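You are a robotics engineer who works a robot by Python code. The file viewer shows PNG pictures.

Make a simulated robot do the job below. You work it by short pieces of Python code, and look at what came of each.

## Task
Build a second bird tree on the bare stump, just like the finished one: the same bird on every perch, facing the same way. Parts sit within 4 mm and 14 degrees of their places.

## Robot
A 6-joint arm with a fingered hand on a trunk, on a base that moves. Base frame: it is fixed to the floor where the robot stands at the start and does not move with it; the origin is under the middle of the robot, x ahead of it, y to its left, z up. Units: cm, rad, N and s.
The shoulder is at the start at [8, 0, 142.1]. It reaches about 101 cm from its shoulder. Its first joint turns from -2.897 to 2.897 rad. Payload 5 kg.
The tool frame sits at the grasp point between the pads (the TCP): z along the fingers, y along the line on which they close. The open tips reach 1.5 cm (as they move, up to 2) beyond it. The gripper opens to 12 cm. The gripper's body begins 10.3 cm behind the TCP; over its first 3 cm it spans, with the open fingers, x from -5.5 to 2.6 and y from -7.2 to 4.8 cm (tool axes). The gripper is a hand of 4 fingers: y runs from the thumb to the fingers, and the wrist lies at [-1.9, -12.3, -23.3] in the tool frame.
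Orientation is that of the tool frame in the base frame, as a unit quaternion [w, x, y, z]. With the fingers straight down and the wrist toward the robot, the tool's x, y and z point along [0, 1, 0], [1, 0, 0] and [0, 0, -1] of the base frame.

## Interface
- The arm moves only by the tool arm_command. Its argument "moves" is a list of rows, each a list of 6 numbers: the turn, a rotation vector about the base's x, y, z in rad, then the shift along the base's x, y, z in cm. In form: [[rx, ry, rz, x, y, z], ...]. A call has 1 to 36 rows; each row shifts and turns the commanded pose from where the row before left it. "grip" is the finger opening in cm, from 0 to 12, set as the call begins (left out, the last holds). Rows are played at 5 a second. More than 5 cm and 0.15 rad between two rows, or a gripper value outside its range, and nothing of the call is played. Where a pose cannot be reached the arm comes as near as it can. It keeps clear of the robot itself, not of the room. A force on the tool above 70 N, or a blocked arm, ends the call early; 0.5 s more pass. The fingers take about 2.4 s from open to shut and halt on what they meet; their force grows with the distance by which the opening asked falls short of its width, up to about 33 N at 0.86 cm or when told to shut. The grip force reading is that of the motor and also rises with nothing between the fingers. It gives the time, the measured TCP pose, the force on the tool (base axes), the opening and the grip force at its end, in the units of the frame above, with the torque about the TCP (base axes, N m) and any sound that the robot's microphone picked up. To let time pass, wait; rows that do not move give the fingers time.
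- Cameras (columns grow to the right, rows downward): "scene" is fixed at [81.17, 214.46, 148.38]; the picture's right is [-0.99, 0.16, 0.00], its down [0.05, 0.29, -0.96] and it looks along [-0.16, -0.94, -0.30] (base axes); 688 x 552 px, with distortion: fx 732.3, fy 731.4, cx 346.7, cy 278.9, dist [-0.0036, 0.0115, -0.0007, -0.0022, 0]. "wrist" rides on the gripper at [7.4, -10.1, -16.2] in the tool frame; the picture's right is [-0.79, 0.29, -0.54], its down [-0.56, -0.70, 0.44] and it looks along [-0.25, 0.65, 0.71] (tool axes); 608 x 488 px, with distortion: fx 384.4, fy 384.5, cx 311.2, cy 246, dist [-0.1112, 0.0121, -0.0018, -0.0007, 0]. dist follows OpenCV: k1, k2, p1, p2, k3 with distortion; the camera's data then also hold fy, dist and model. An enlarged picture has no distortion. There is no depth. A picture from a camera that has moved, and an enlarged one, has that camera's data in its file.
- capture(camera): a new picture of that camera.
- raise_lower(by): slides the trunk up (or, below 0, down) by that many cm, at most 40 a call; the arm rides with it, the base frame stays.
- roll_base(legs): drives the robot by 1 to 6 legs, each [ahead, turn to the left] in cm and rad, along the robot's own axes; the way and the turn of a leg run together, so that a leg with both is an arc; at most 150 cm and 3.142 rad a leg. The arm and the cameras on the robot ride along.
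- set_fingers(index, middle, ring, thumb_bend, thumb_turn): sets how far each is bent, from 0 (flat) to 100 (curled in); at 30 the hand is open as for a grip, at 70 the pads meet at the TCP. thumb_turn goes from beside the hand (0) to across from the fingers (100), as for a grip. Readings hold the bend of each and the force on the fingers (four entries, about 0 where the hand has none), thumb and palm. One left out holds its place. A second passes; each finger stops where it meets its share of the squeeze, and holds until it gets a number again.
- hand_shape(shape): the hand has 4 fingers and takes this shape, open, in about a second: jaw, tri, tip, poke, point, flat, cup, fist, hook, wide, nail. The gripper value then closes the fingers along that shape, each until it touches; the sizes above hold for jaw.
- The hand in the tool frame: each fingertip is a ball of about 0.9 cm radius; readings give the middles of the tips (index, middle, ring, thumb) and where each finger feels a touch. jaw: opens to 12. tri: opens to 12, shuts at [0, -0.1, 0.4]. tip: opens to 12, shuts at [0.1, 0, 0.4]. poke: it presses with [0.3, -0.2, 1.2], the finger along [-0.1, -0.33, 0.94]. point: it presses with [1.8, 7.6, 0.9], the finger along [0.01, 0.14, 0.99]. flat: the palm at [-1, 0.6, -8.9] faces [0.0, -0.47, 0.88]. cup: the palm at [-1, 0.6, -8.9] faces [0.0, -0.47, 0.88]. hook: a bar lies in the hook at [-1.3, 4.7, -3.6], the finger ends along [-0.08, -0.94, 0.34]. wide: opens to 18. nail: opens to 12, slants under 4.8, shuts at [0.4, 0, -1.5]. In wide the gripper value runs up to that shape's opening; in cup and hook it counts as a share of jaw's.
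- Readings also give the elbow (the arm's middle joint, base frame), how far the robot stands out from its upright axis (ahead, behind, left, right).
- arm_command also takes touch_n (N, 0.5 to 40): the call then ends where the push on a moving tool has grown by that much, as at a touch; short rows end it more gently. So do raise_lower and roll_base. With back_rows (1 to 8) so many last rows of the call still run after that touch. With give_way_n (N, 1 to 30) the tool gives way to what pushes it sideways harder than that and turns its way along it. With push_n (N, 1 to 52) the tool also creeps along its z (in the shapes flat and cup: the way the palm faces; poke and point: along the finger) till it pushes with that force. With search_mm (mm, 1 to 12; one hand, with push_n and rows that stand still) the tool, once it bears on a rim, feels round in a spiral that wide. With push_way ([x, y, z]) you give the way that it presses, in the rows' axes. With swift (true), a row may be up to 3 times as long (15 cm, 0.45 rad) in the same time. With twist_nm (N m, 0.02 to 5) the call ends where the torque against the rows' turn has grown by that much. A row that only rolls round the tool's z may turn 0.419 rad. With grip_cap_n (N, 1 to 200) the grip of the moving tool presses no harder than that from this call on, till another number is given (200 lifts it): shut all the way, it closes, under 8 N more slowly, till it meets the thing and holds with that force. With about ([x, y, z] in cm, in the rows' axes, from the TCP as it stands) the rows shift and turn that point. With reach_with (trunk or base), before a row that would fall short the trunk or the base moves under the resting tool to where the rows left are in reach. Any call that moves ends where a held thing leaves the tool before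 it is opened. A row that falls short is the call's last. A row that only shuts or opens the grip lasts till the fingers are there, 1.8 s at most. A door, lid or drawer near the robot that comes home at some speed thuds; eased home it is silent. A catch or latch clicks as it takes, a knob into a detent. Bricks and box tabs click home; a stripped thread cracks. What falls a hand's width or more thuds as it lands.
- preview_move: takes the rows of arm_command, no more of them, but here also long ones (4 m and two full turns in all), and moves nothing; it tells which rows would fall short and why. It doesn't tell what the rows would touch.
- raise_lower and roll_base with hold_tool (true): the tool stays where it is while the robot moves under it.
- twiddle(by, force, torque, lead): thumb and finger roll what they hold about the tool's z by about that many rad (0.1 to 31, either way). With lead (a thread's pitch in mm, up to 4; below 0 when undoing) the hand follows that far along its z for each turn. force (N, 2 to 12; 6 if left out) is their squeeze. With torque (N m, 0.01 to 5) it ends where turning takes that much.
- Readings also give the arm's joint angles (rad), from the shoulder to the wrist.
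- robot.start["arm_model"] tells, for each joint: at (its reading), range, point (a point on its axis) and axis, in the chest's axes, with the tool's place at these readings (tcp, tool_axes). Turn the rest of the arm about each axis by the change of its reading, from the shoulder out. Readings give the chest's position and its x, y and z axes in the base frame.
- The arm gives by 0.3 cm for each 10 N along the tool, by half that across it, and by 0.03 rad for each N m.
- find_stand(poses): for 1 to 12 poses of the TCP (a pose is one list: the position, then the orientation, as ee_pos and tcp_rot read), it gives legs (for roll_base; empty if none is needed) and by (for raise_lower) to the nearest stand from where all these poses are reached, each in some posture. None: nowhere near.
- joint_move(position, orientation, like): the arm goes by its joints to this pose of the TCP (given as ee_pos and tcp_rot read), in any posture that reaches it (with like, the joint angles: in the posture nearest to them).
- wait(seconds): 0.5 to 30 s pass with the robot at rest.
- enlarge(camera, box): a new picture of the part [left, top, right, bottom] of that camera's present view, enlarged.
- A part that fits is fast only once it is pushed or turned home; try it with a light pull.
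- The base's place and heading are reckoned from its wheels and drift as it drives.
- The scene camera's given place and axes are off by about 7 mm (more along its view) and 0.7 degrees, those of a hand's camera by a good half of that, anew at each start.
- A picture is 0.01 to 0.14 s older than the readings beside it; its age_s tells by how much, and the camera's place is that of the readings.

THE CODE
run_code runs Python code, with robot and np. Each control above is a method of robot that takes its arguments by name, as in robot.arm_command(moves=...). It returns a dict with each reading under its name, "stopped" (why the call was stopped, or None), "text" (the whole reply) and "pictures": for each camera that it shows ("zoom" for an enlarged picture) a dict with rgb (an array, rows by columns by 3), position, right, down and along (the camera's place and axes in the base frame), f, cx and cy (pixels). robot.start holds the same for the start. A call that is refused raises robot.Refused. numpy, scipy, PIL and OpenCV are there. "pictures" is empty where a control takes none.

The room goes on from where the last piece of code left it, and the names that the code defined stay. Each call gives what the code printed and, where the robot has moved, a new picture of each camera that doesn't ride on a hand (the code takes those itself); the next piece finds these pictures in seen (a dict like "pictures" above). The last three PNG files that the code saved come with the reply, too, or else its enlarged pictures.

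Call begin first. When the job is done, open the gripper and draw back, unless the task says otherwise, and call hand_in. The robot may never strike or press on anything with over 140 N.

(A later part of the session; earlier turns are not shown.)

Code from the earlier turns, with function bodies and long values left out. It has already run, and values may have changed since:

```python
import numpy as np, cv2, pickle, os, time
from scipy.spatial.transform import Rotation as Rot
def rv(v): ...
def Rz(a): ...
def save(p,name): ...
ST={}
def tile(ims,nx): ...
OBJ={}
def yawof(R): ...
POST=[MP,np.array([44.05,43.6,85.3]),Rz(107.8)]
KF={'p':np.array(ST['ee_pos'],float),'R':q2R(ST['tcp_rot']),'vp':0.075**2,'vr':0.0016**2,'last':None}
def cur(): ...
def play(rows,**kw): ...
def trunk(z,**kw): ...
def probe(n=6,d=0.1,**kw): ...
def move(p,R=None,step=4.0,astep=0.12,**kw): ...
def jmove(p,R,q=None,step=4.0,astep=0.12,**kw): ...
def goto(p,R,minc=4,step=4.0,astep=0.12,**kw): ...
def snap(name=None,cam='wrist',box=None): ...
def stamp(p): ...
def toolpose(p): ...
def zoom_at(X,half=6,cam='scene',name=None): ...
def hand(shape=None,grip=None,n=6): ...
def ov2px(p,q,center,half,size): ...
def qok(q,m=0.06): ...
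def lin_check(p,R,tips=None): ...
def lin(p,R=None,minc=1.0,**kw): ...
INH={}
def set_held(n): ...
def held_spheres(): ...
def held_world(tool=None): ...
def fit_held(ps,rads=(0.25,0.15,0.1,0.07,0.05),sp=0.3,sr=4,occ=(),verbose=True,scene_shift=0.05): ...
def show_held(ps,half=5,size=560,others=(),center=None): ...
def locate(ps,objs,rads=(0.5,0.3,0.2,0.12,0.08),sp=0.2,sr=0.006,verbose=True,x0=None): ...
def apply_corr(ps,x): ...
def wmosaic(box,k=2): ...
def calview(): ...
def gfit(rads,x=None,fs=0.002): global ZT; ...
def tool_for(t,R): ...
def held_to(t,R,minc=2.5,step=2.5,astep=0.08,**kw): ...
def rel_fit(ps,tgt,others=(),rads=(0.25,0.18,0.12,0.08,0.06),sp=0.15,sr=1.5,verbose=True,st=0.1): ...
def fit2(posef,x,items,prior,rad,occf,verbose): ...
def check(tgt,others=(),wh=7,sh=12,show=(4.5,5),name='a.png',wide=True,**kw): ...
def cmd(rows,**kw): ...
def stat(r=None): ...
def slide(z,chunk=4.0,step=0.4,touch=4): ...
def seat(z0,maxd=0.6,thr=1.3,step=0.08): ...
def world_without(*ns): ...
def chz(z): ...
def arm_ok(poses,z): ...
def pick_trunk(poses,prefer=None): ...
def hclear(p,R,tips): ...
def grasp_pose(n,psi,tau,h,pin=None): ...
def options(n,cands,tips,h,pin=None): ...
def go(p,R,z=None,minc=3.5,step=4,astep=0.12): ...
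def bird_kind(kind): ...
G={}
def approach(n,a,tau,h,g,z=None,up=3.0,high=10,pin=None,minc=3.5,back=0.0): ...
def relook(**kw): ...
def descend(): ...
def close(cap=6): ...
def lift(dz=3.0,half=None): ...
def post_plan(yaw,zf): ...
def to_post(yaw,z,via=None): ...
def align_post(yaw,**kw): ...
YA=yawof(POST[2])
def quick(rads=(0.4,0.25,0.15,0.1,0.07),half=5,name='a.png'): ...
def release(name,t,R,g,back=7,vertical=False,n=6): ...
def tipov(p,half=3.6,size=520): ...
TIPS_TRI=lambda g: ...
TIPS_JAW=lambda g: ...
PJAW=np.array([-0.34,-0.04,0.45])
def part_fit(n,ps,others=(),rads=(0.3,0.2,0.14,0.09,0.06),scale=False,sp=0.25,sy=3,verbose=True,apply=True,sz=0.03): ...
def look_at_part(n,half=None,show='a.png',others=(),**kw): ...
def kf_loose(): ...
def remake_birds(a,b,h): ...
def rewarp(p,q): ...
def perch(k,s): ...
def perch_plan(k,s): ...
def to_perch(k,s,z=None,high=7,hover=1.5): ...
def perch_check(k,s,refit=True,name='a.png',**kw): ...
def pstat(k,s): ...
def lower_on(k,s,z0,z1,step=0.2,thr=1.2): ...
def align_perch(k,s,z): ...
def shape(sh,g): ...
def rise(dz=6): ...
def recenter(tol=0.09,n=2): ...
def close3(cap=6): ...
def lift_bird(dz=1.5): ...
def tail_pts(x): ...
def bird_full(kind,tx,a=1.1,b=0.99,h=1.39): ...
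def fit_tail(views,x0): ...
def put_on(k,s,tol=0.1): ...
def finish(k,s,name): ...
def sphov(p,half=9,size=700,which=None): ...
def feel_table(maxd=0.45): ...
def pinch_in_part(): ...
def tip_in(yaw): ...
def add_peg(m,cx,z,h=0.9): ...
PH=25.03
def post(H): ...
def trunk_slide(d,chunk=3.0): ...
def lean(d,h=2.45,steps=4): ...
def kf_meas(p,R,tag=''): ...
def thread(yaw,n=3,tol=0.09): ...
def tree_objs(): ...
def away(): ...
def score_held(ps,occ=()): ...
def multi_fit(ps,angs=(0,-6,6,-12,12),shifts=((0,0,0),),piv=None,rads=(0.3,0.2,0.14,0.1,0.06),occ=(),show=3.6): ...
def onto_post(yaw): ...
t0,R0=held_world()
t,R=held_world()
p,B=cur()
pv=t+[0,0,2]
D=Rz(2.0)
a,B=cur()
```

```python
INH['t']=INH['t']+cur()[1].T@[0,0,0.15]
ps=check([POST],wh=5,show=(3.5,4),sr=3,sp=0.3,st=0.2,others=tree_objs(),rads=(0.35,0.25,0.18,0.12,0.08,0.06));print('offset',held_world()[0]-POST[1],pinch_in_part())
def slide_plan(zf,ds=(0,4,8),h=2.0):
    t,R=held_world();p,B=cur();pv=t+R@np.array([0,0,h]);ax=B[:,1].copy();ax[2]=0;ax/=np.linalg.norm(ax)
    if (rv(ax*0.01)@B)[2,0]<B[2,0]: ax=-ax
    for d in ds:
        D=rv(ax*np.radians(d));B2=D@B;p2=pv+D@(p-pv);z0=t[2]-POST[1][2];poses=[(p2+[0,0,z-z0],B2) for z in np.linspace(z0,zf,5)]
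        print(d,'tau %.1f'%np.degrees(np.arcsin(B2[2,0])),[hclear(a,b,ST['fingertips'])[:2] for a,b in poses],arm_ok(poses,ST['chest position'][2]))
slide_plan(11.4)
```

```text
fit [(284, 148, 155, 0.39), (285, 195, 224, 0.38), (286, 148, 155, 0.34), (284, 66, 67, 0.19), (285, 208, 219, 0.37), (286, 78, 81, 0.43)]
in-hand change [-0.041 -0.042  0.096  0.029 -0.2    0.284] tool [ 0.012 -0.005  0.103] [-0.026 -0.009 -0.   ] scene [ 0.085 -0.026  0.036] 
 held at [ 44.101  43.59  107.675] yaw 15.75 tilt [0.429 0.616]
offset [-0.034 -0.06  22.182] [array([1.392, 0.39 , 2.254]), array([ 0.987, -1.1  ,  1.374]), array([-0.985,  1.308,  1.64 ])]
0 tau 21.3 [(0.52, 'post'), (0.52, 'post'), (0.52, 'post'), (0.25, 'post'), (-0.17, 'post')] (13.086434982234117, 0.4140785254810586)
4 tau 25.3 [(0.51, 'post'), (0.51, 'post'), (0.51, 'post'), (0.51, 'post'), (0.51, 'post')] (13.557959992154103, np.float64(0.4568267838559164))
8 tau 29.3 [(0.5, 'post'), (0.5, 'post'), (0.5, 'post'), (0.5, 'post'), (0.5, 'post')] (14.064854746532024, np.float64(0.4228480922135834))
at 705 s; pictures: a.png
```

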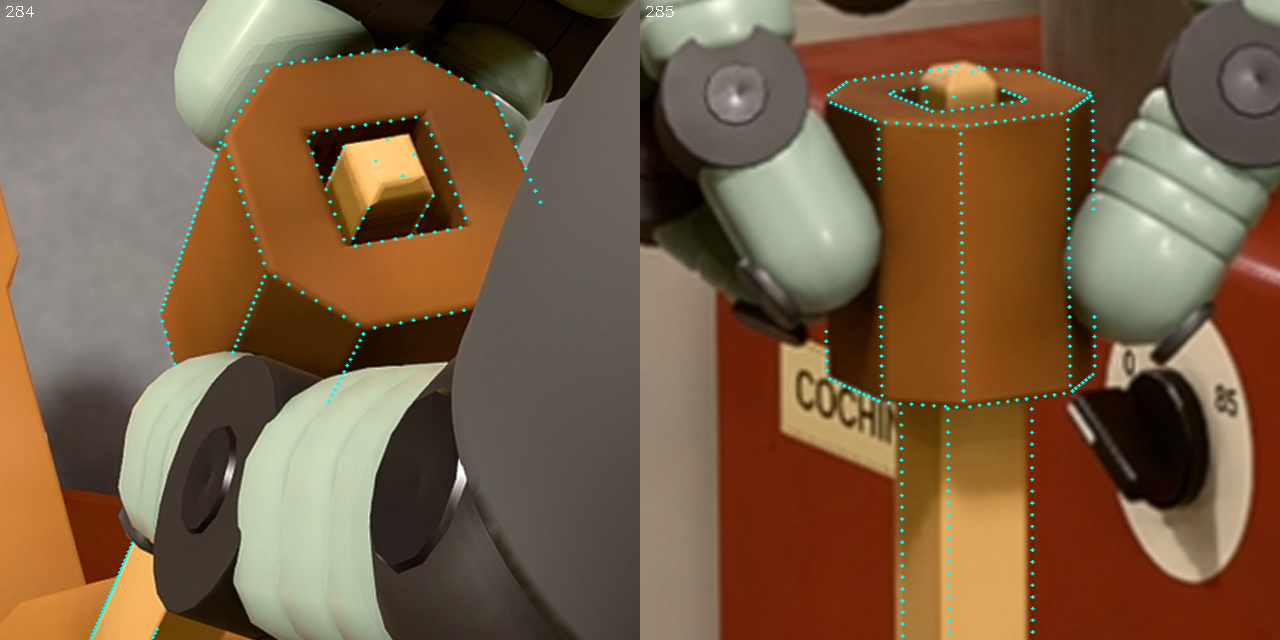

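```python
def on_post_refit(yaw,**kw):
    t,R=held_world();a,B=cur();t=np.r_[POST[1][:2],t[2]];best=None;k0=dict(KF);ps=[zoom_at(t,5,'wrist'),zoom_at(t,12),snap()];k0=dict(KF);raw=[(p['tool'],p.get('_raw')) for p in ps]
    for dz in (0,0.25,0.5):
        KF.update(k0)
        for p,(x,y) in zip(ps,raw):
            p['tool']=x
            if y is not None: p['_raw']=y
        INH['t'],INH['R']=B.T@(t+[0,0,dz]-a),B.T@Rz(yaw)
        rel_fit(ps,[POST],tree_objs(),sr=2.5,sp=0.2,st=0.15,verbose=False,rads=(0.25,0.16,0.1,0.06));s=score_held(ps[:2],[POST])
        if best is None or s>best[0]: best=(s,dz,dict(KF),dict(INH),[(p['tool'],p.get('_raw')) for p in ps])
    KF.update(best[2]);INH.update(best[3]);held_spheres()
    for p,(x,y) in zip(ps,best[4]):
        p['tool']=x
        if y is not None: p['_raw']=y
    save(tile(show_held(ps[:1],3.5,560,others=[POST])+show_held(ps[1:2],4,560,others=[POST]),2),'a.png')
    t,R=held_world();print('score %.2f dz %.2f'%best[:2],'offset',t-POST[1],'yaw %.1f'%yawof(R),'tilt',np.degrees(R[:2,2]),'pinch z',[round(x[2],2) for x in pinch_in_part()],ST['finger forces'])
cmd([[0,0,0,0.0,0.05,0],[0]*6]);slide(19.7,chunk=2.5);on_post_refit(YA-90);lean(5,h=1.7,steps=3);on_post_refit(YA-90)
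```

```text
z 19.70 off [-0.034 -0.014] F [0.6, 0.23, 0.1] T [0.0, 0.03, 0.01] ff 0.7 5.1 tips [1.2, 1.61, 0.44] [0.08, -2.28, 0.35] 
score 0.68 dz 0.00 offset [-0.043 -0.028 19.609] yaw 15.9 tilt [ 0.322 -0.076] pinch z [np.float64(2.03), np.float64(1.46), np.float64(1.48)] [0.7, 4.7, 0.0, 0.1, 5.1, 0.0]
[0.34, -0.15, 0.38] [0.0, 0.0, 0.04] [0.5, 5.0, 0.0, 0.0, 5.1, 0.0] [[1.2, 1.61, 0.44], [-1.13, 2.22, 0.41], [-3.34, -0.53, -7.81], [0.13, -2.27, 0.3]] [[0.83, 1.02, 0.36], [-1.03, 1.48, 0.43], None, [-0.11, -1.51, 0.3]]
[0.7, -0.05, -0.26] [-0.03, -0.01, 0.01] [0.3, 2.3, 0.0, 0.0, 1.9, 0.0] [[1.2, 1.61, 0.44], [-1.19, 2.34, 0.54], [-3.31, -0.78, -7.28], [0.13, -2.4, 0.31]] [[0.74, 0.92, 0.25], [-0.94, 1.54, 0.46], None, [-0.11, -1.44, 0.35]]
[1.95, 0.1, 0.12] [-0.01, 0.0, 0.01] [1.8, 5.0, 0.0, 0.0, 5.0, 0.0] [[1.04, 1.59, 0.48], [-1.19, 2.21, 0.51], [-3.26, -0.61, -7.46], [0.03, -2.33, 0.29]] [[0.71, 1.0, 0.13], [-0.98, 1.63, 0.46], None, [-0.11, -1.43, 0.28]]
score 0.68 dz 0.00 offset [-0.065 -0.01  19.548] yaw 17.0 tilt [ 0.548 -0.562] pinch z [np.float64(2.36), np.float64(1.37), np.float64(1.68)] [1.8, 5.0, 0.0, 0.0, 5.0, 0.0]
at 712 s; pictures: scene, a.png
```

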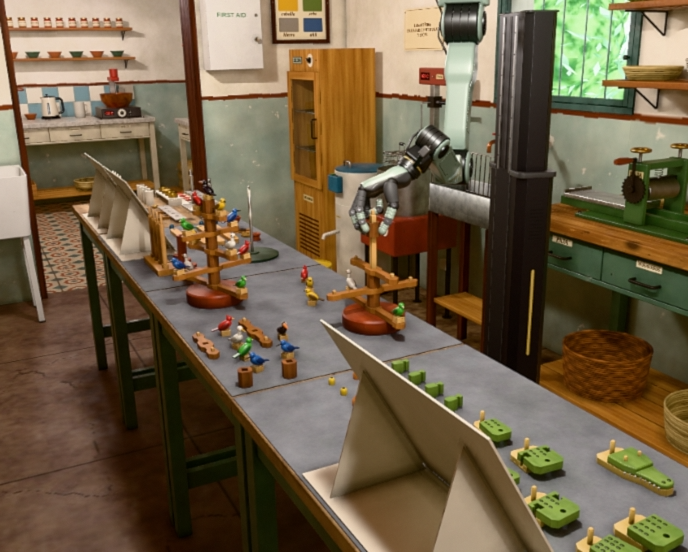

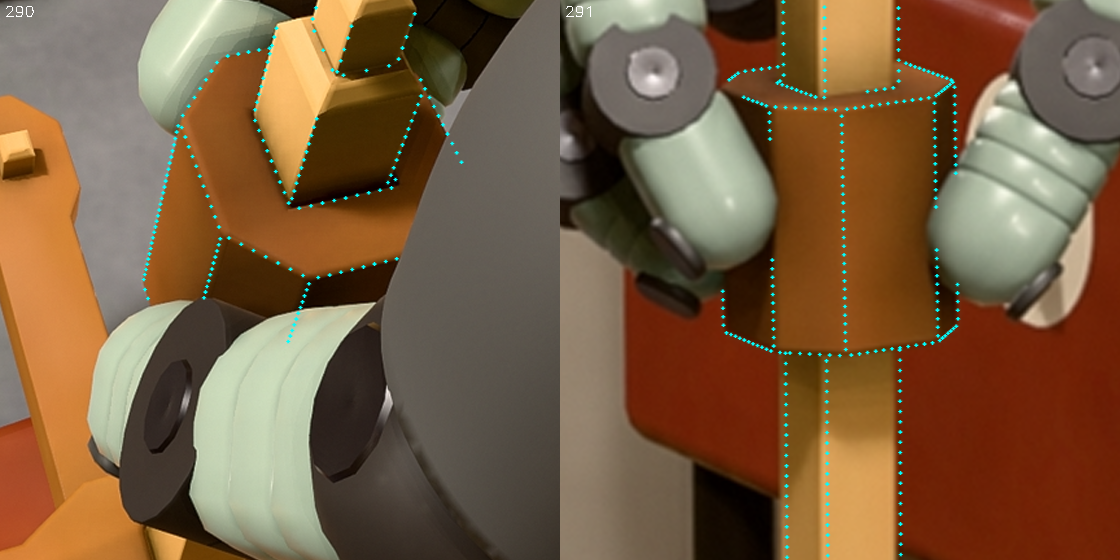

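```python
def relieve(k=0.04,thr=0.9):
    F=np.array(ST.get('mean force',[0,0,0]))[:2]
    if np.linalg.norm(F)>thr: d=np.clip(F*k,-0.1,0.1);cmd([[0,0,0,d[0],d[1],0]]+[[0]*6]*4);return True
def slide2(z,chunk=2.0,step=0.4,touch=4):
    while True:
        relieve();t,R=held_world();dz=t[2]-POST[1][2]-z
        if dz<0.03: return True
        d=min(dz,chunk);n=int(np.ceil(d/step));r=cmd([[0,0,0,0,0,-d/n]]*n+[[0]*6]*4,touch_n=touch);stat()
        if r['stopped'] or r['mean force'][2]>2: return False
print(slide2(15.5));on_post_refit(YA-90);print(slide2(12.0));on_post_refit(YA-90)
```

```text
z 17.54 off [ 0.02  -0.007] F [0.23, 0.17, 0.0] T [-0.03, -0.01, 0.05] ff 0.8 5.2 tips [1.07, 1.47, 0.51] [0.01, -2.39, 0.34] 
z 15.54 off [ 0.025 -0.011] F [0.07, 0.5, -0.1] T [0.0, -0.02, -0.02] ff 0.4 5.2 tips [1.21, 1.48, 0.54] [-0.14, -2.35, 0.42] 
z 15.50 off [ 0.025 -0.011] F [-0.28, 0.52, -0.27] T [0.01, 0.0, -0.01] ff 0.5 5.9 tips [1.21, 1.48, 0.54] [-0.04, -2.37, 0.27] 
True
score 0.65 dz 0.00 offset [-0.014 -0.048 15.6  ] yaw 15.6 tilt [0.756 0.38 ] pinch z [np.float64(2.29), np.float64(1.27), np.float64(1.66)] [0.5, 4.8, 0.0, 0.0, 5.9, 0.0]
z 13.60 off [-0.014 -0.051] F [0.57, 0.94, 0.48] T [0.04, -0.03, 0.0] ff 1.1 5.8 tips [1.21, 1.48, 0.54] [0.06, -2.28, 0.31] 
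z 12.00 off [ 0.009 -0.022] F [-1.1, 0.9, 0.55] T [-0.01, -0.01, 0.01] ff 0.5 6.1 tips [1.21, 1.48, 0.54] [0.1, -2.38, 0.31] 
True
score 0.61 dz 0.00 offset [-0.031 -0.046 12.016] yaw 15.5 tilt [0.6   0.297] pinch z [np.float64(2.09), np.float64(1.0), np.float64(1.48)] [1.1, 4.9, 0.1, 0.1, 5.4, 0.0]
at 725 s; pictures: scene, a.png
```

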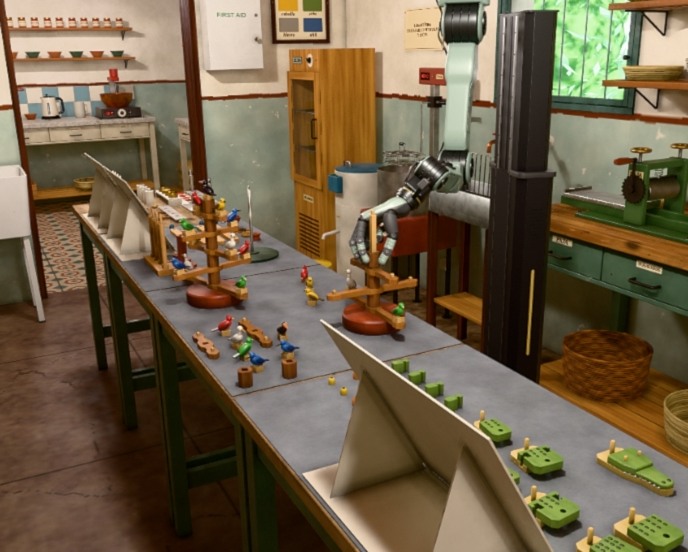

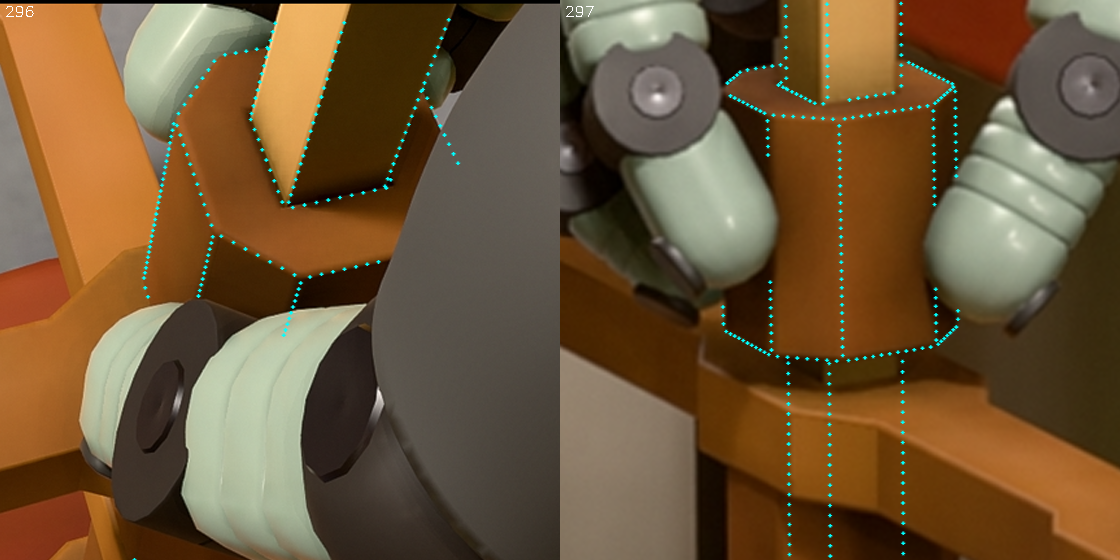

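```python
r=cmd([[0,0,0,0,0,-0.13]]*3+[[0]*6]*4,touch_n=2.5);stat()
release('s3',POST[1]+[0,0,11.4],Rz(YA),4.6);kf_loose()
ps=look_at_part('s3',sz=0.2,others=[POST,OBJ['L3']]);print(OBJ['s3'][1]-POST[1])
```

```text
z 11.63 off [-0.03  -0.048] F [0.64, 1.15, 0.47] T [-0.01, 0.0, -0.02] ff 1.1 5.5 tips [1.21, 1.48, 0.54] [0.06, -2.27, 0.29] 
hand tri 4.62 [54.0, 54.0, 95.0, 54.0, 100.0] [[1.07, 3.24, 0.5], [-1.11, 3.25, 0.6], [-3.3, -0.87, -6.5], [0.04, -3.51, 0.27]]
t 731.4 pos [43.06, 41.05, 105.81] F [-0.5, 0.6, -0.3] T [0.02, 0.0, 0.03] open 4.62 gf 0.0 ff [0.1, 0.1, 0.0, 0.0, 0.1, 0.0] stop None
   fit [(299, 151, 159, 0.5), (300, 225, 254, 0.59), (301, 152, 159, 0.27), (299, 107, 162, 0.21), (299, 80, 95, 0.72), (301, 256, 295, 0.49), (301, 212, 226, 0.52)]
s3 moved [ 0.004  0.017  0.026 -1.51 ] tool [-0.078  0.206  0.177] [0.028 0.109 0.114]
[ 0.004  0.017 11.426]
at 731 s; pictures: scene, a.png
```

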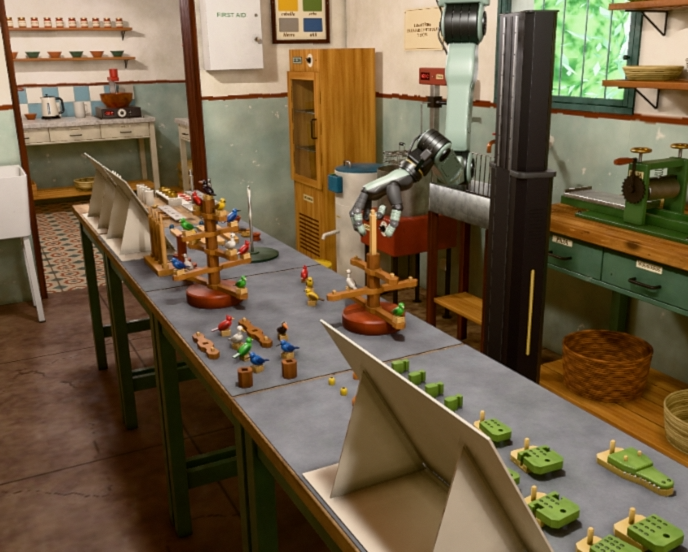

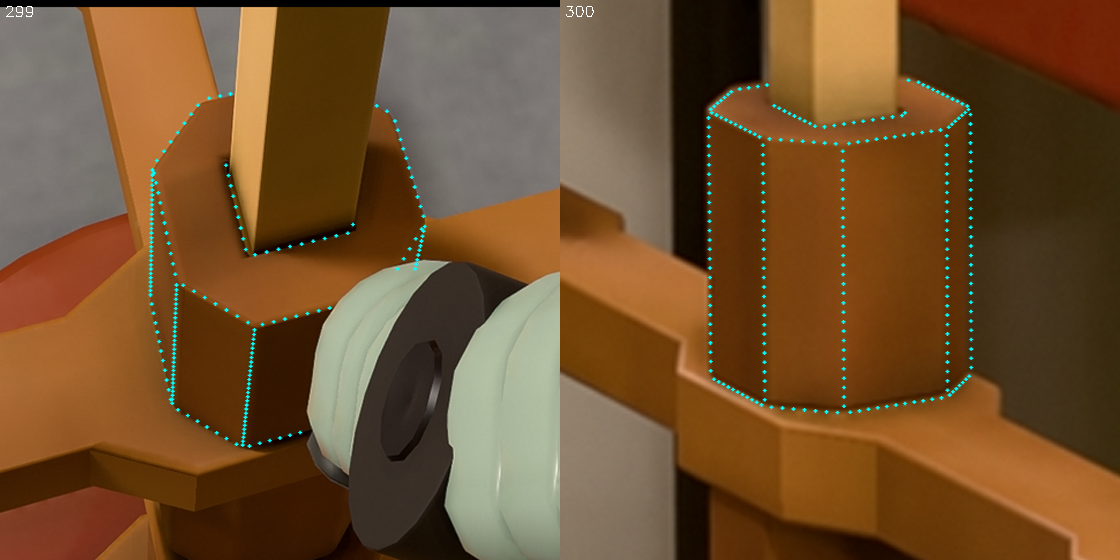

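```python
away();shape('jaw',3.6)
options('yellow1',[(180,0)],TIPS_JAW(3.6),1.2,PJAW)
```

```text
(6.546391642215521, 'parts')
(10.816982751461138, 'parts')
hand jaw 3.66 [58.0, 58.0, 58.0, 58.0, 100.0] [[0.81, 2.73, 0.51], [-1.52, 2.77, 0.48], [-3.46, 2.73, 0.06], [0.01, -2.79, 0.28]]
yellow1 a 180 psi 160 tau 0 hand (3.97, 'yellow2') [ 0.2 -4.7 -3.9] trunk (155.7, 15.1, np.float64(0.62))
at 739 s; pictures: scene
```

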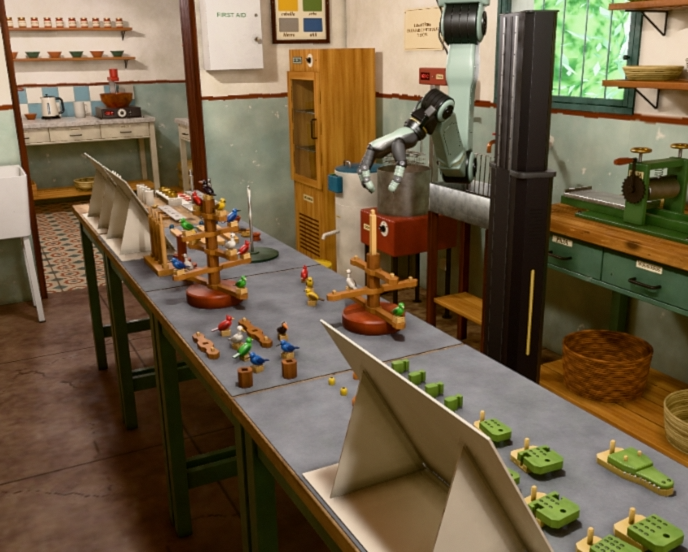

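```python
ps=approach('yellow1',180,0,1.2,3.6,up=4.5,high=12,pin=PJAW)
```

```text
way down (4.741182132938198, 'table')
   fit [(302, 87, 96, 1.08), (303, 172, 173, 0.33)]
yellow1 moved [ 0.061  0.181 -0.029  1.446] tool [-0.028  0.128 -0.038] [ 0.016  0.014 -0.01 ]
at 748 s; pictures: scene, a.png
```

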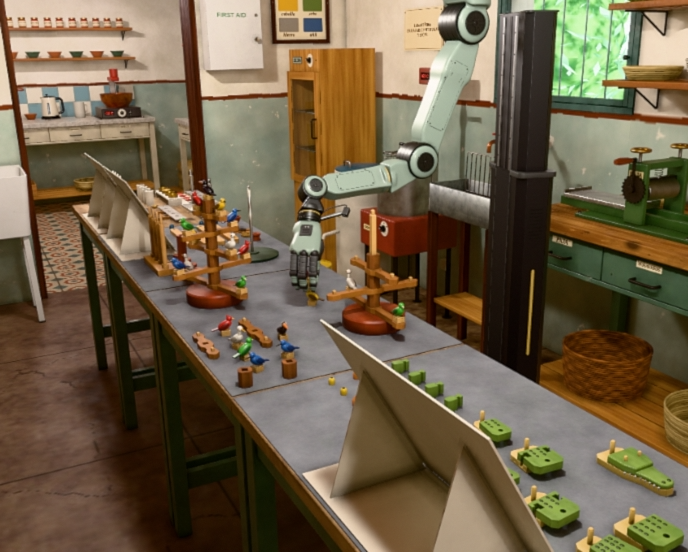

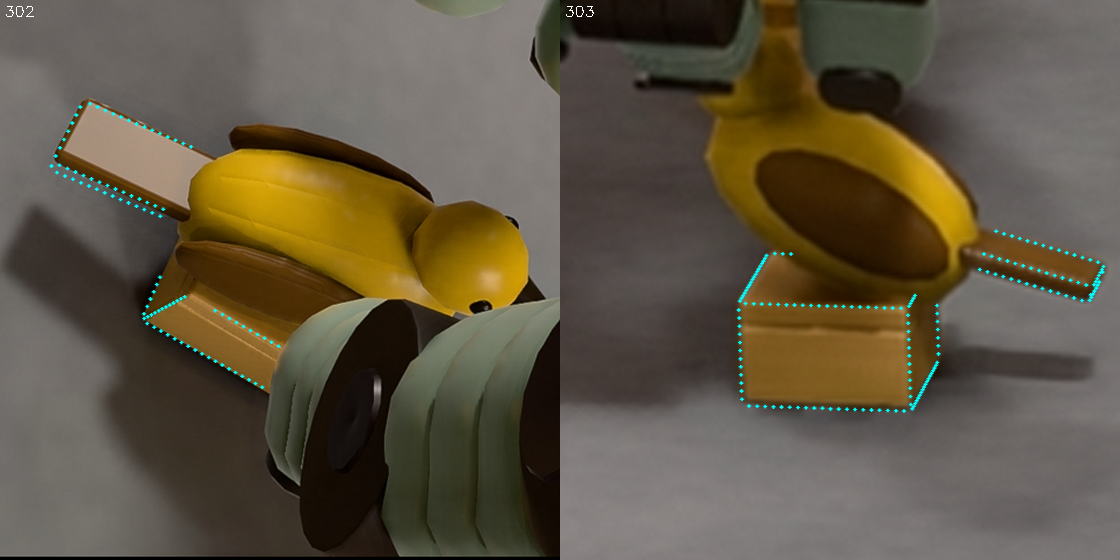

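```python
relook();descend();recenter()
```

```text
fit [(304, 87, 96, 1.04), (305, 171, 173, 0.32)]
yellow1 moved [ 0.002  0.011 -0.003  0.058] tool [ 0.019  0.021 -0.044] [ 0.01   0.012 -0.008]
hand clearance (4.03, 'yellow2', array([ 0.2, -4.7, -3.9]))
t 751.1 pos [57.27, 25.23, 83.59] F [-0.6, 0.4, 3.0] T [0.04, 0.04, 0.03] open 3.67 gf 0.0 ff [1.6, 0.0, 0.0, 0.0, 1.3, 0.0] stop None
   fit [(306, 125, 128, 0.88), (307, 67, 67, 0.51)]
yellow1 moved [-0.007  0.017  0.002 -1.012] tool [-0.086 -0.18   0.098] [ 0.007 -0.02   0.016]
grasp error (tool axes) [ 0.003 -0.23  -0.096] z 0.1
   fit [(308, 112, 121, 0.71), (309, 65, 65, 0.5)]
yellow1 moved [-0.01  -0.001  0.003 -0.527] tool [ 0.016 -0.048  0.128] [ 0.01  -0.016  0.01 ]
grasp error (tool axes) [-0.045 -0.088 -0.145] z 0.15
at 753 s; pictures: scene, a.png, b.png
```

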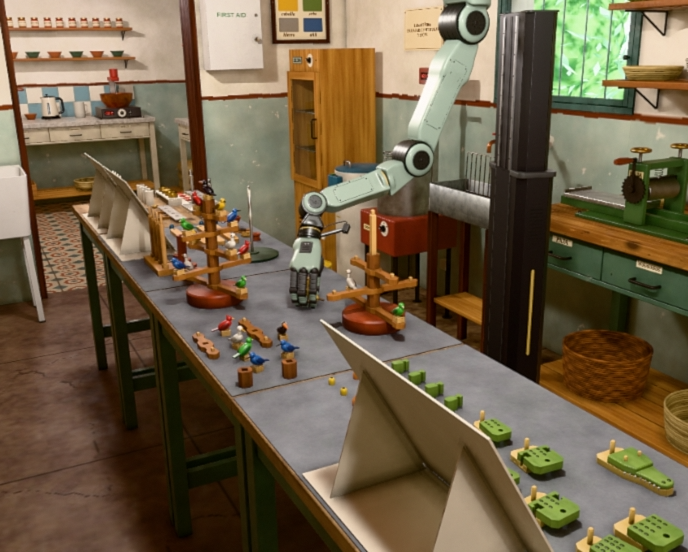

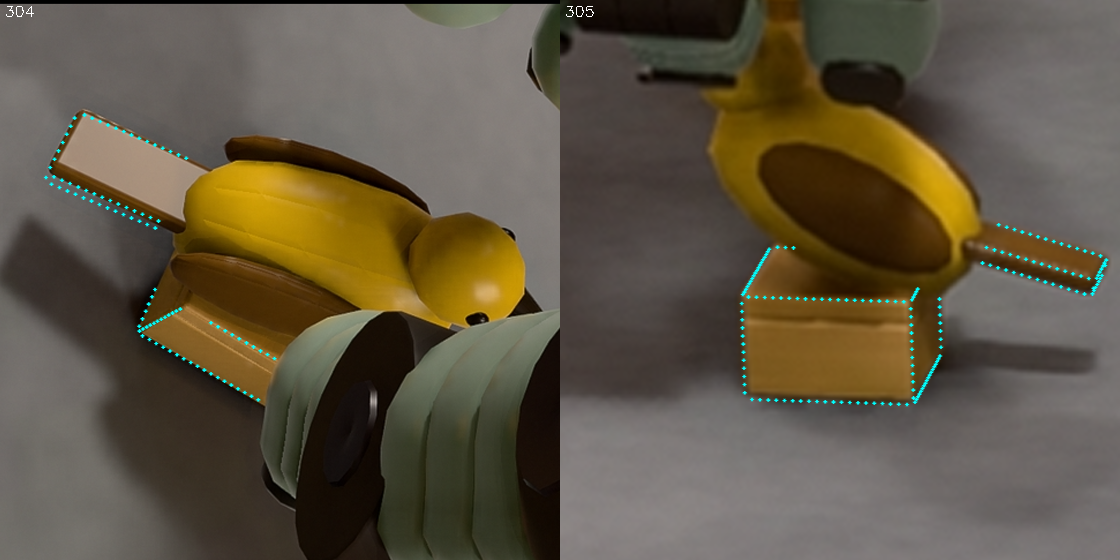

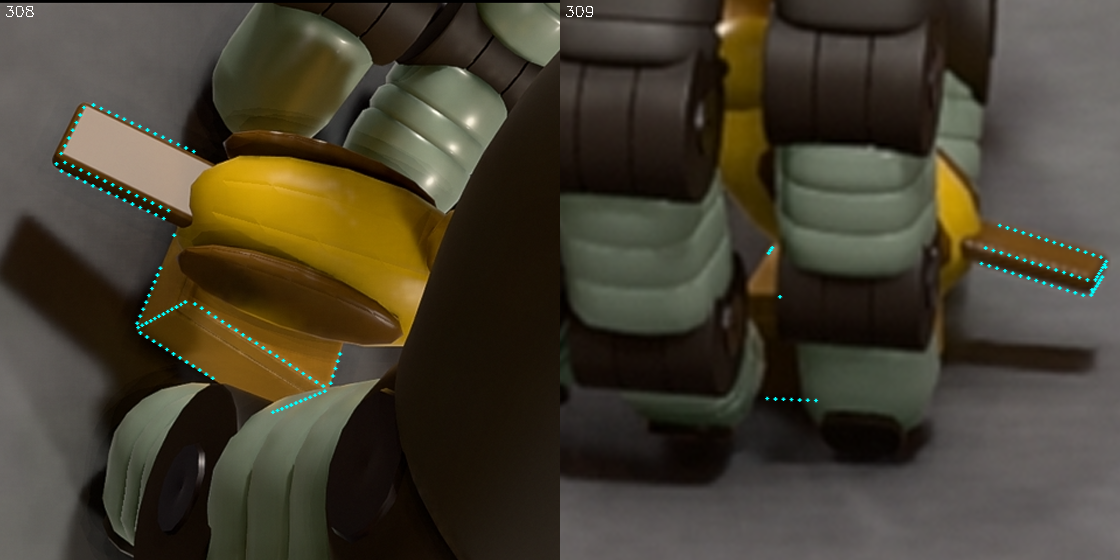

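```python
def unload():
    for i in range(8):
        print(ST['finger forces'],end=' ')
        if max(ST['finger forces'][:5])<0.3: break
        cmd([[0,0,0,0,0,0.06],[0]*6,[0]*6])
    G['h']=(cur()[0]+cur()[1]@G['pin'])[2]-OBJ[G['n']][1][2];print('grip height %.2f'%G['h'])
unload();recenter(0.1,n=1);close3();ps=lift_bird()
```

```text
[1.3, 0.0, 0.1, 0.0, 4.6, 0.1] NOTE ['stopped in row 2: the held thing left the tool; the commanded pose is now the measured one']
[1.4, 0.0, 0.0, 0.0, 0.4, 0.1] [0.5, 0.1, 0.0, 0.1, 0.0, 0.0] [0.0, 0.0, 0.1, 0.1, 0.0, 0.1] grip height 1.42
   fit [(310, 98, 106, 0.54), (311, 63, 67, 0.43)]
yellow1 moved [ 0.002 -0.009  0.006 -0.479] tool [-0.216  0.058  0.052] [ 0.007 -0.011  0.01 ]
grasp error (tool axes) [ 0.025  0.13  -0.036] z 0.04
t 760.4 pos [57.45, 25.45, 83.5] F [-0.8, -0.4, 0.0] T [0.0, 0.01, 0.01] open 1.44 gf 5.9 ff [4.2, 1.9, 0.0, 0.0, 6.2, 0.0] stop None
[[0.8, 1.4, 0.37], [-1.35, 1.55, 0.44], [-3.5, 0.92, 0.0], [0.01, -2.0, 0.36]] [[0.78, 0.73, 0.54], [-1.21, 0.97, 0.51], None, [0.02, -1.22, 0.42]]
y from touch -0.18 model -0.07
t 761.9 pos [57.38, 25.58, 84.94] F [-0.2, -0.2, -0.1] T [-0.01, 0.0, 0.0] open 1.42 gf 6.4 ff [4.1, 1.9, 0.0, 0.1, 6.1, 0.0] stop None
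[[0.78, 1.47, 0.52], [-1.44, 1.48, 0.53], [-3.5, 0.92, 0.0], [0.01, -2.0, 0.36]] [[0.65, 0.75, 0.5], [-1.09, 0.83, 0.47], None, [0.06, -1.15, 0.49]]
   fit [(312, 70, 77, 0.92), (313, 80, 90, 0.48)]
held: change [ 0.055  0.092  0.058 -1.577  0.055 -0.712] scene shift [-0.03   0.018 -0.039] | in tool [-0.286 -0.03   1.93 ] | world [57.486 25.359 83.281] yaw -19.38 tilt [-0.47  -1.532]
[array([-0.927,  0.83 ,  1.407]), array([0.813, 0.889, 1.437]), array([-0.361, -1.076,  1.47 ])]
at 762 s; pictures: scene, b.png, a.png
```

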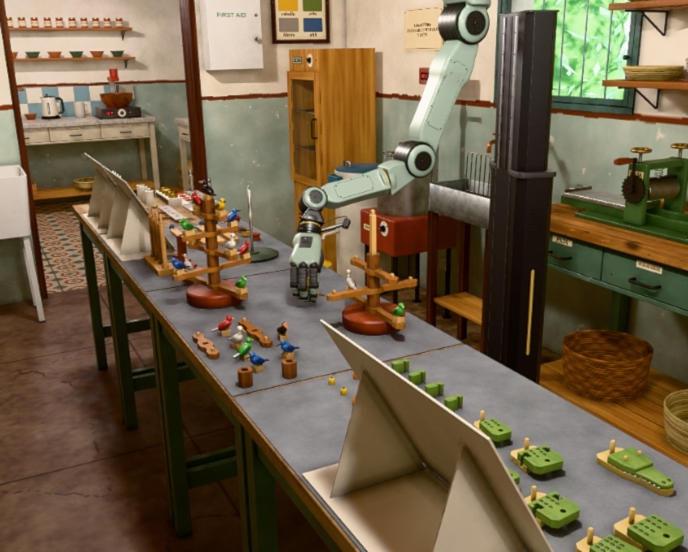

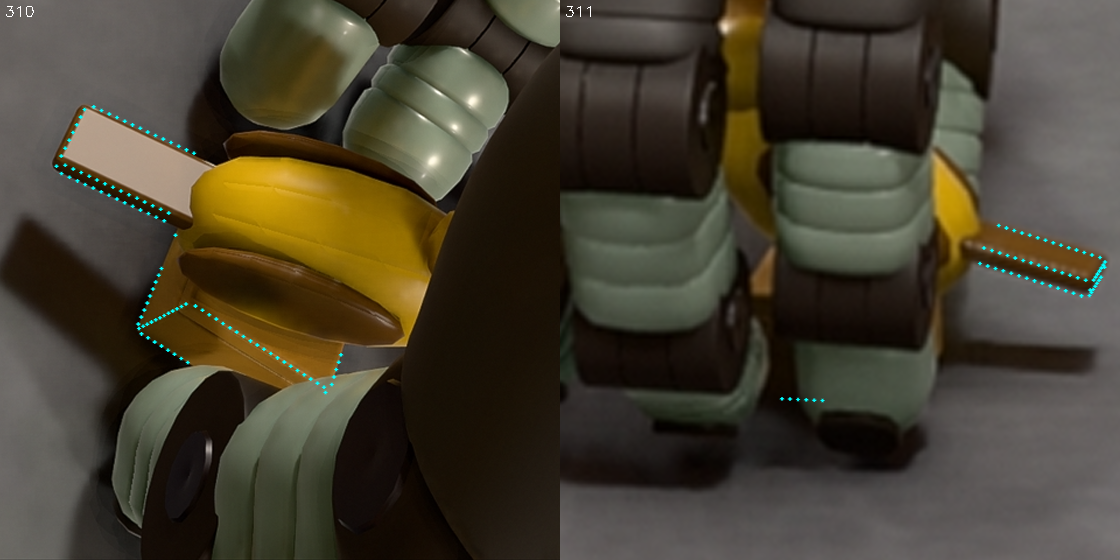

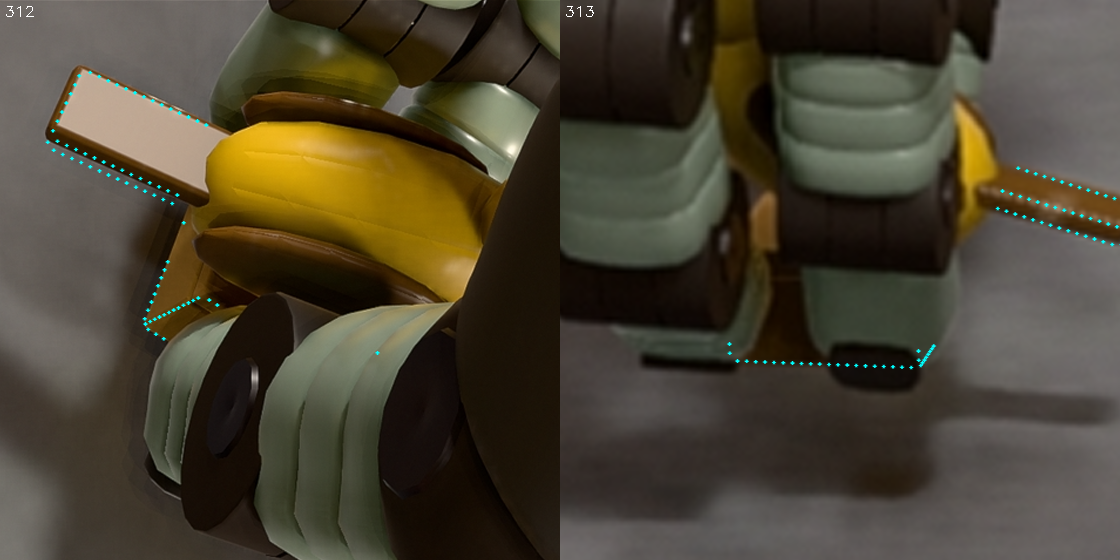

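```python
rise(8);o=perch_plan(3,-1);to_perch(3,-1,o[0]);ps=perch_check(3,-1,sp=0.15,sr=2);print(pinch_in_part())
```

```text
psi 106 hand [(0.53, 'L3'), (1.72, 'L3'), (3.92, 'L3'), (6.61, 'post')]
trunk (155.7, 13.7, 0.44)
   fit [(314, 63, 76, 0.42), (315, 327, 347, 0.58), (316, 233, 250, 0.28), (316, 217, 219, 0.39)]
L3 moved [ 0.034 -0.023  0.019  0.034] tool [-0.096  0.225  0.125] [-0.085 -0.053  0.001]
   fit [(314, 76, 77, 0.43), (315, 93, 95, 0.4), (316, 76, 77, 0.76), (314, 62, 75, 0.25), (315, 327, 347, 0.58), (316, 233, 249, 0.26)]
in-hand change [ 0.057 -0.106 -0.142  2.214 -1.172 -1.733] tool [-0.015 -0.021  0.048] [-0.004 -0.001  0.008] scene [ 0.003 -0.004  0.003] 
 held at [46.524 35.167 98.601] yaw -71.46 tilt [1.611 1.698]
offset from peg [-0.307  0.251  1.732] in perch axes [-0.33  -0.22   1.732] dyaw 1.5
[array([-1.024,  0.934,  1.369]), array([0.94 , 0.959, 1.402]), array([-0.285, -0.97 ,  1.392])]
at 771 s; pictures: scene, a.png
```

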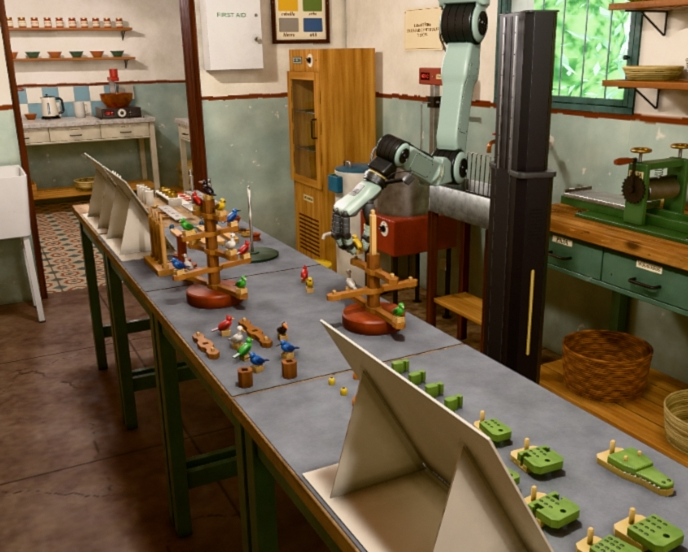

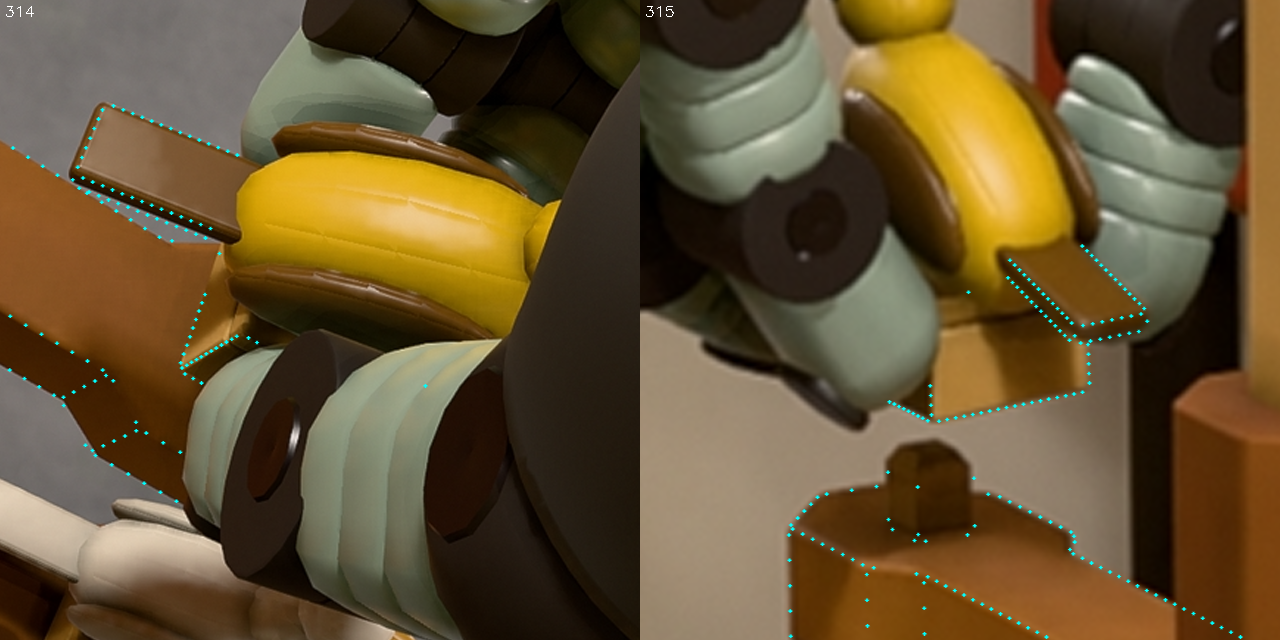

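```python
print(put_on(3,-1))
```

```text
fit [(317, 78, 78, 1.08), (318, 91, 95, 0.24), (319, 76, 78, 0.61), (317, 63, 73, 0.28), (318, 328, 347, 0.57), (319, 219, 237, 0.3)]
in-hand change [ 0.034 -0.001 -0.043  0.577 -0.57  -0.386] tool [-0.013 -0.093  0.022] [-0.036  0.011  0.09 ] scene [ 0.006 -0.003  0.006] 
 held at [46.803 34.834 98.132] yaw -72.42 tilt [0.427 0.746]
offset from peg [-0.028 -0.082  1.264] in perch axes [ 0.07  -0.051  1.264] dyaw 0.5
off [ 0.025 -0.009  0.857] F [0.07, -0.16, -0.16] ff [4.3, 2.4, 0.1, 6.5] 
off [ 0.027 -0.007  0.666] F [-0.06, -0.09, -0.05] ff [4.2, 2.4, 0.1, 6.5] 
off [ 0.031 -0.004  0.474] F [0.05, -0.64, 0.24] ff [4.1, 2.5, 0.0, 6.5] 
off [ 0.036 -0.002  0.29 ] F [0.07, -0.64, 0.54] ff [4.1, 2.3, 0.1, 6.3] 
   fit [(320, 75, 78, 0.96), (321, 90, 95, 0.36), (322, 75, 78, 0.4), (320, 57, 67, 1.06), (321, 120, 325, 0.84), (322, 195, 225, 1.1)]
in-hand change [-0.025 -0.001  0.028  1.643 -1.801  0.345] tool [ 0.122  0.062 -0.011] [-0.165 -0.093  0.395] scene [-0.02  -0.009  0.042] 
 held at [46.956 34.873 97.119] yaw -72.33 tilt [1.488 3.075]
offset from peg [ 0.124 -0.043  0.251] in perch axes [0.078 0.106 0.251] dyaw 0.6
True
at 778 s; pictures: scene, b.png, a.png
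```

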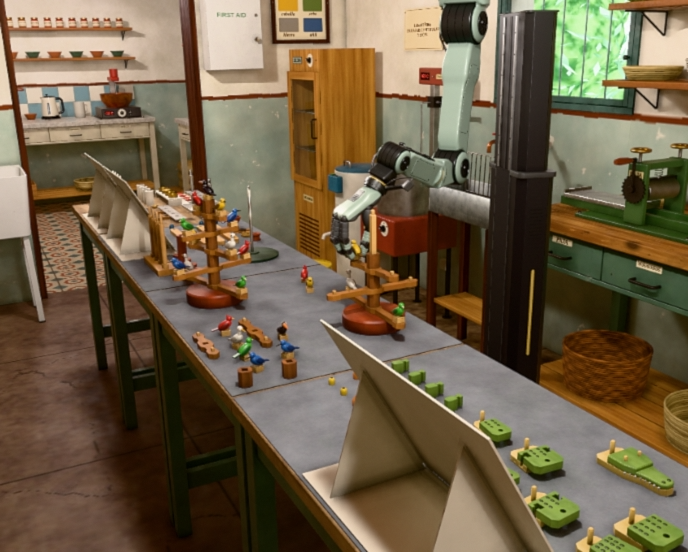

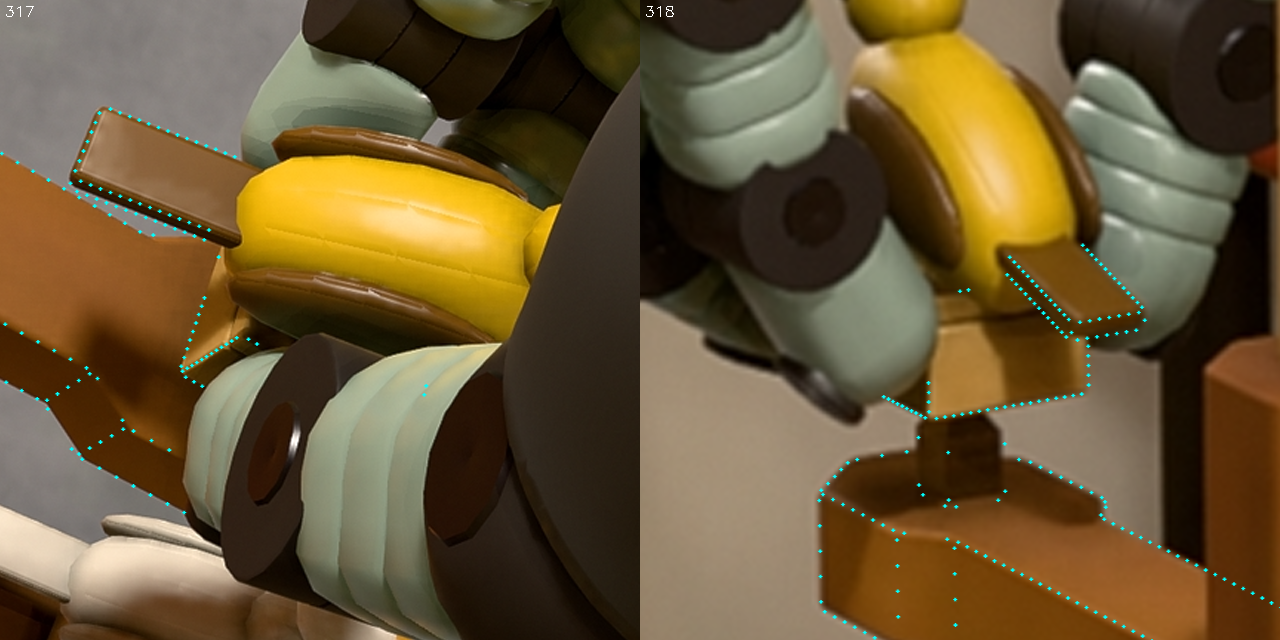

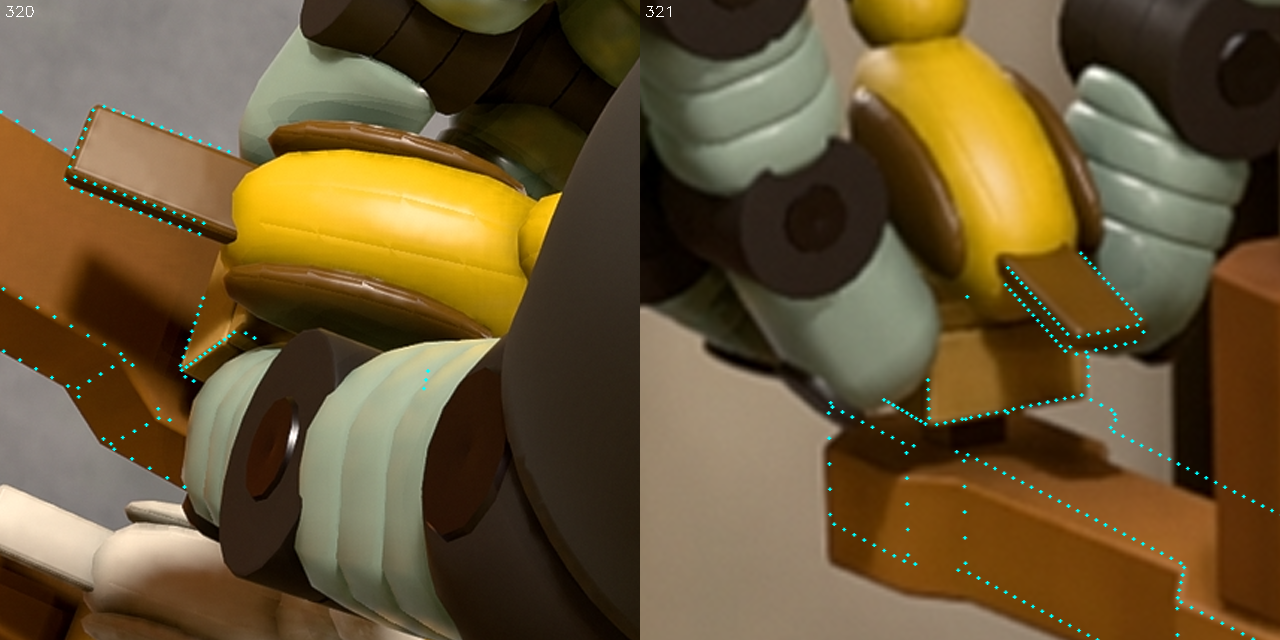

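```python
KF['p']=KF['p']-np.array([0.122,0.062,-0.011]);KF['R']=rv(np.radians([0.165,0.093,-0.395]))@KF['R']
r=cmd([[0,0,0,0,0,0.25]]*4+[[0]*6]*5);pstat(3,-1)
ps=perch_check(3,-1,refit=False,sp=0.12,sr=2)
t,R=held_world();z=zoom_at(t+[0,0,0.2],3,'wrist');save(z,'b.png')
```

```text
off [ 0.096 -0.03   1.259] F [-0.03, 0.16, -0.28] ff [4.4, 1.9, 0.0, 6.2] 
   fit [(323, 73, 74, 0.67), (324, 96, 100, 0.39), (325, 72, 74, 0.39), (323, 61, 72, 0.28), (324, 330, 347, 0.57), (325, 222, 236, 0.24)]
in-hand change [ 0.072  0.006 -0.017 -0.338  1.152  0.458] tool [-0.007  0.058 -0.004] [ 0.011 -0.001  0.041] scene [-0.009  0.001  0.   ] 
 held at [46.811 34.965 98.137] yaw -73.15 tilt [1.607 1.677]
offset from peg [-0.02   0.049  1.269] in perch axes [-0.053 -0.005  1.269] dyaw -0.2
at 779 s; pictures: scene, a.png, b.png
```

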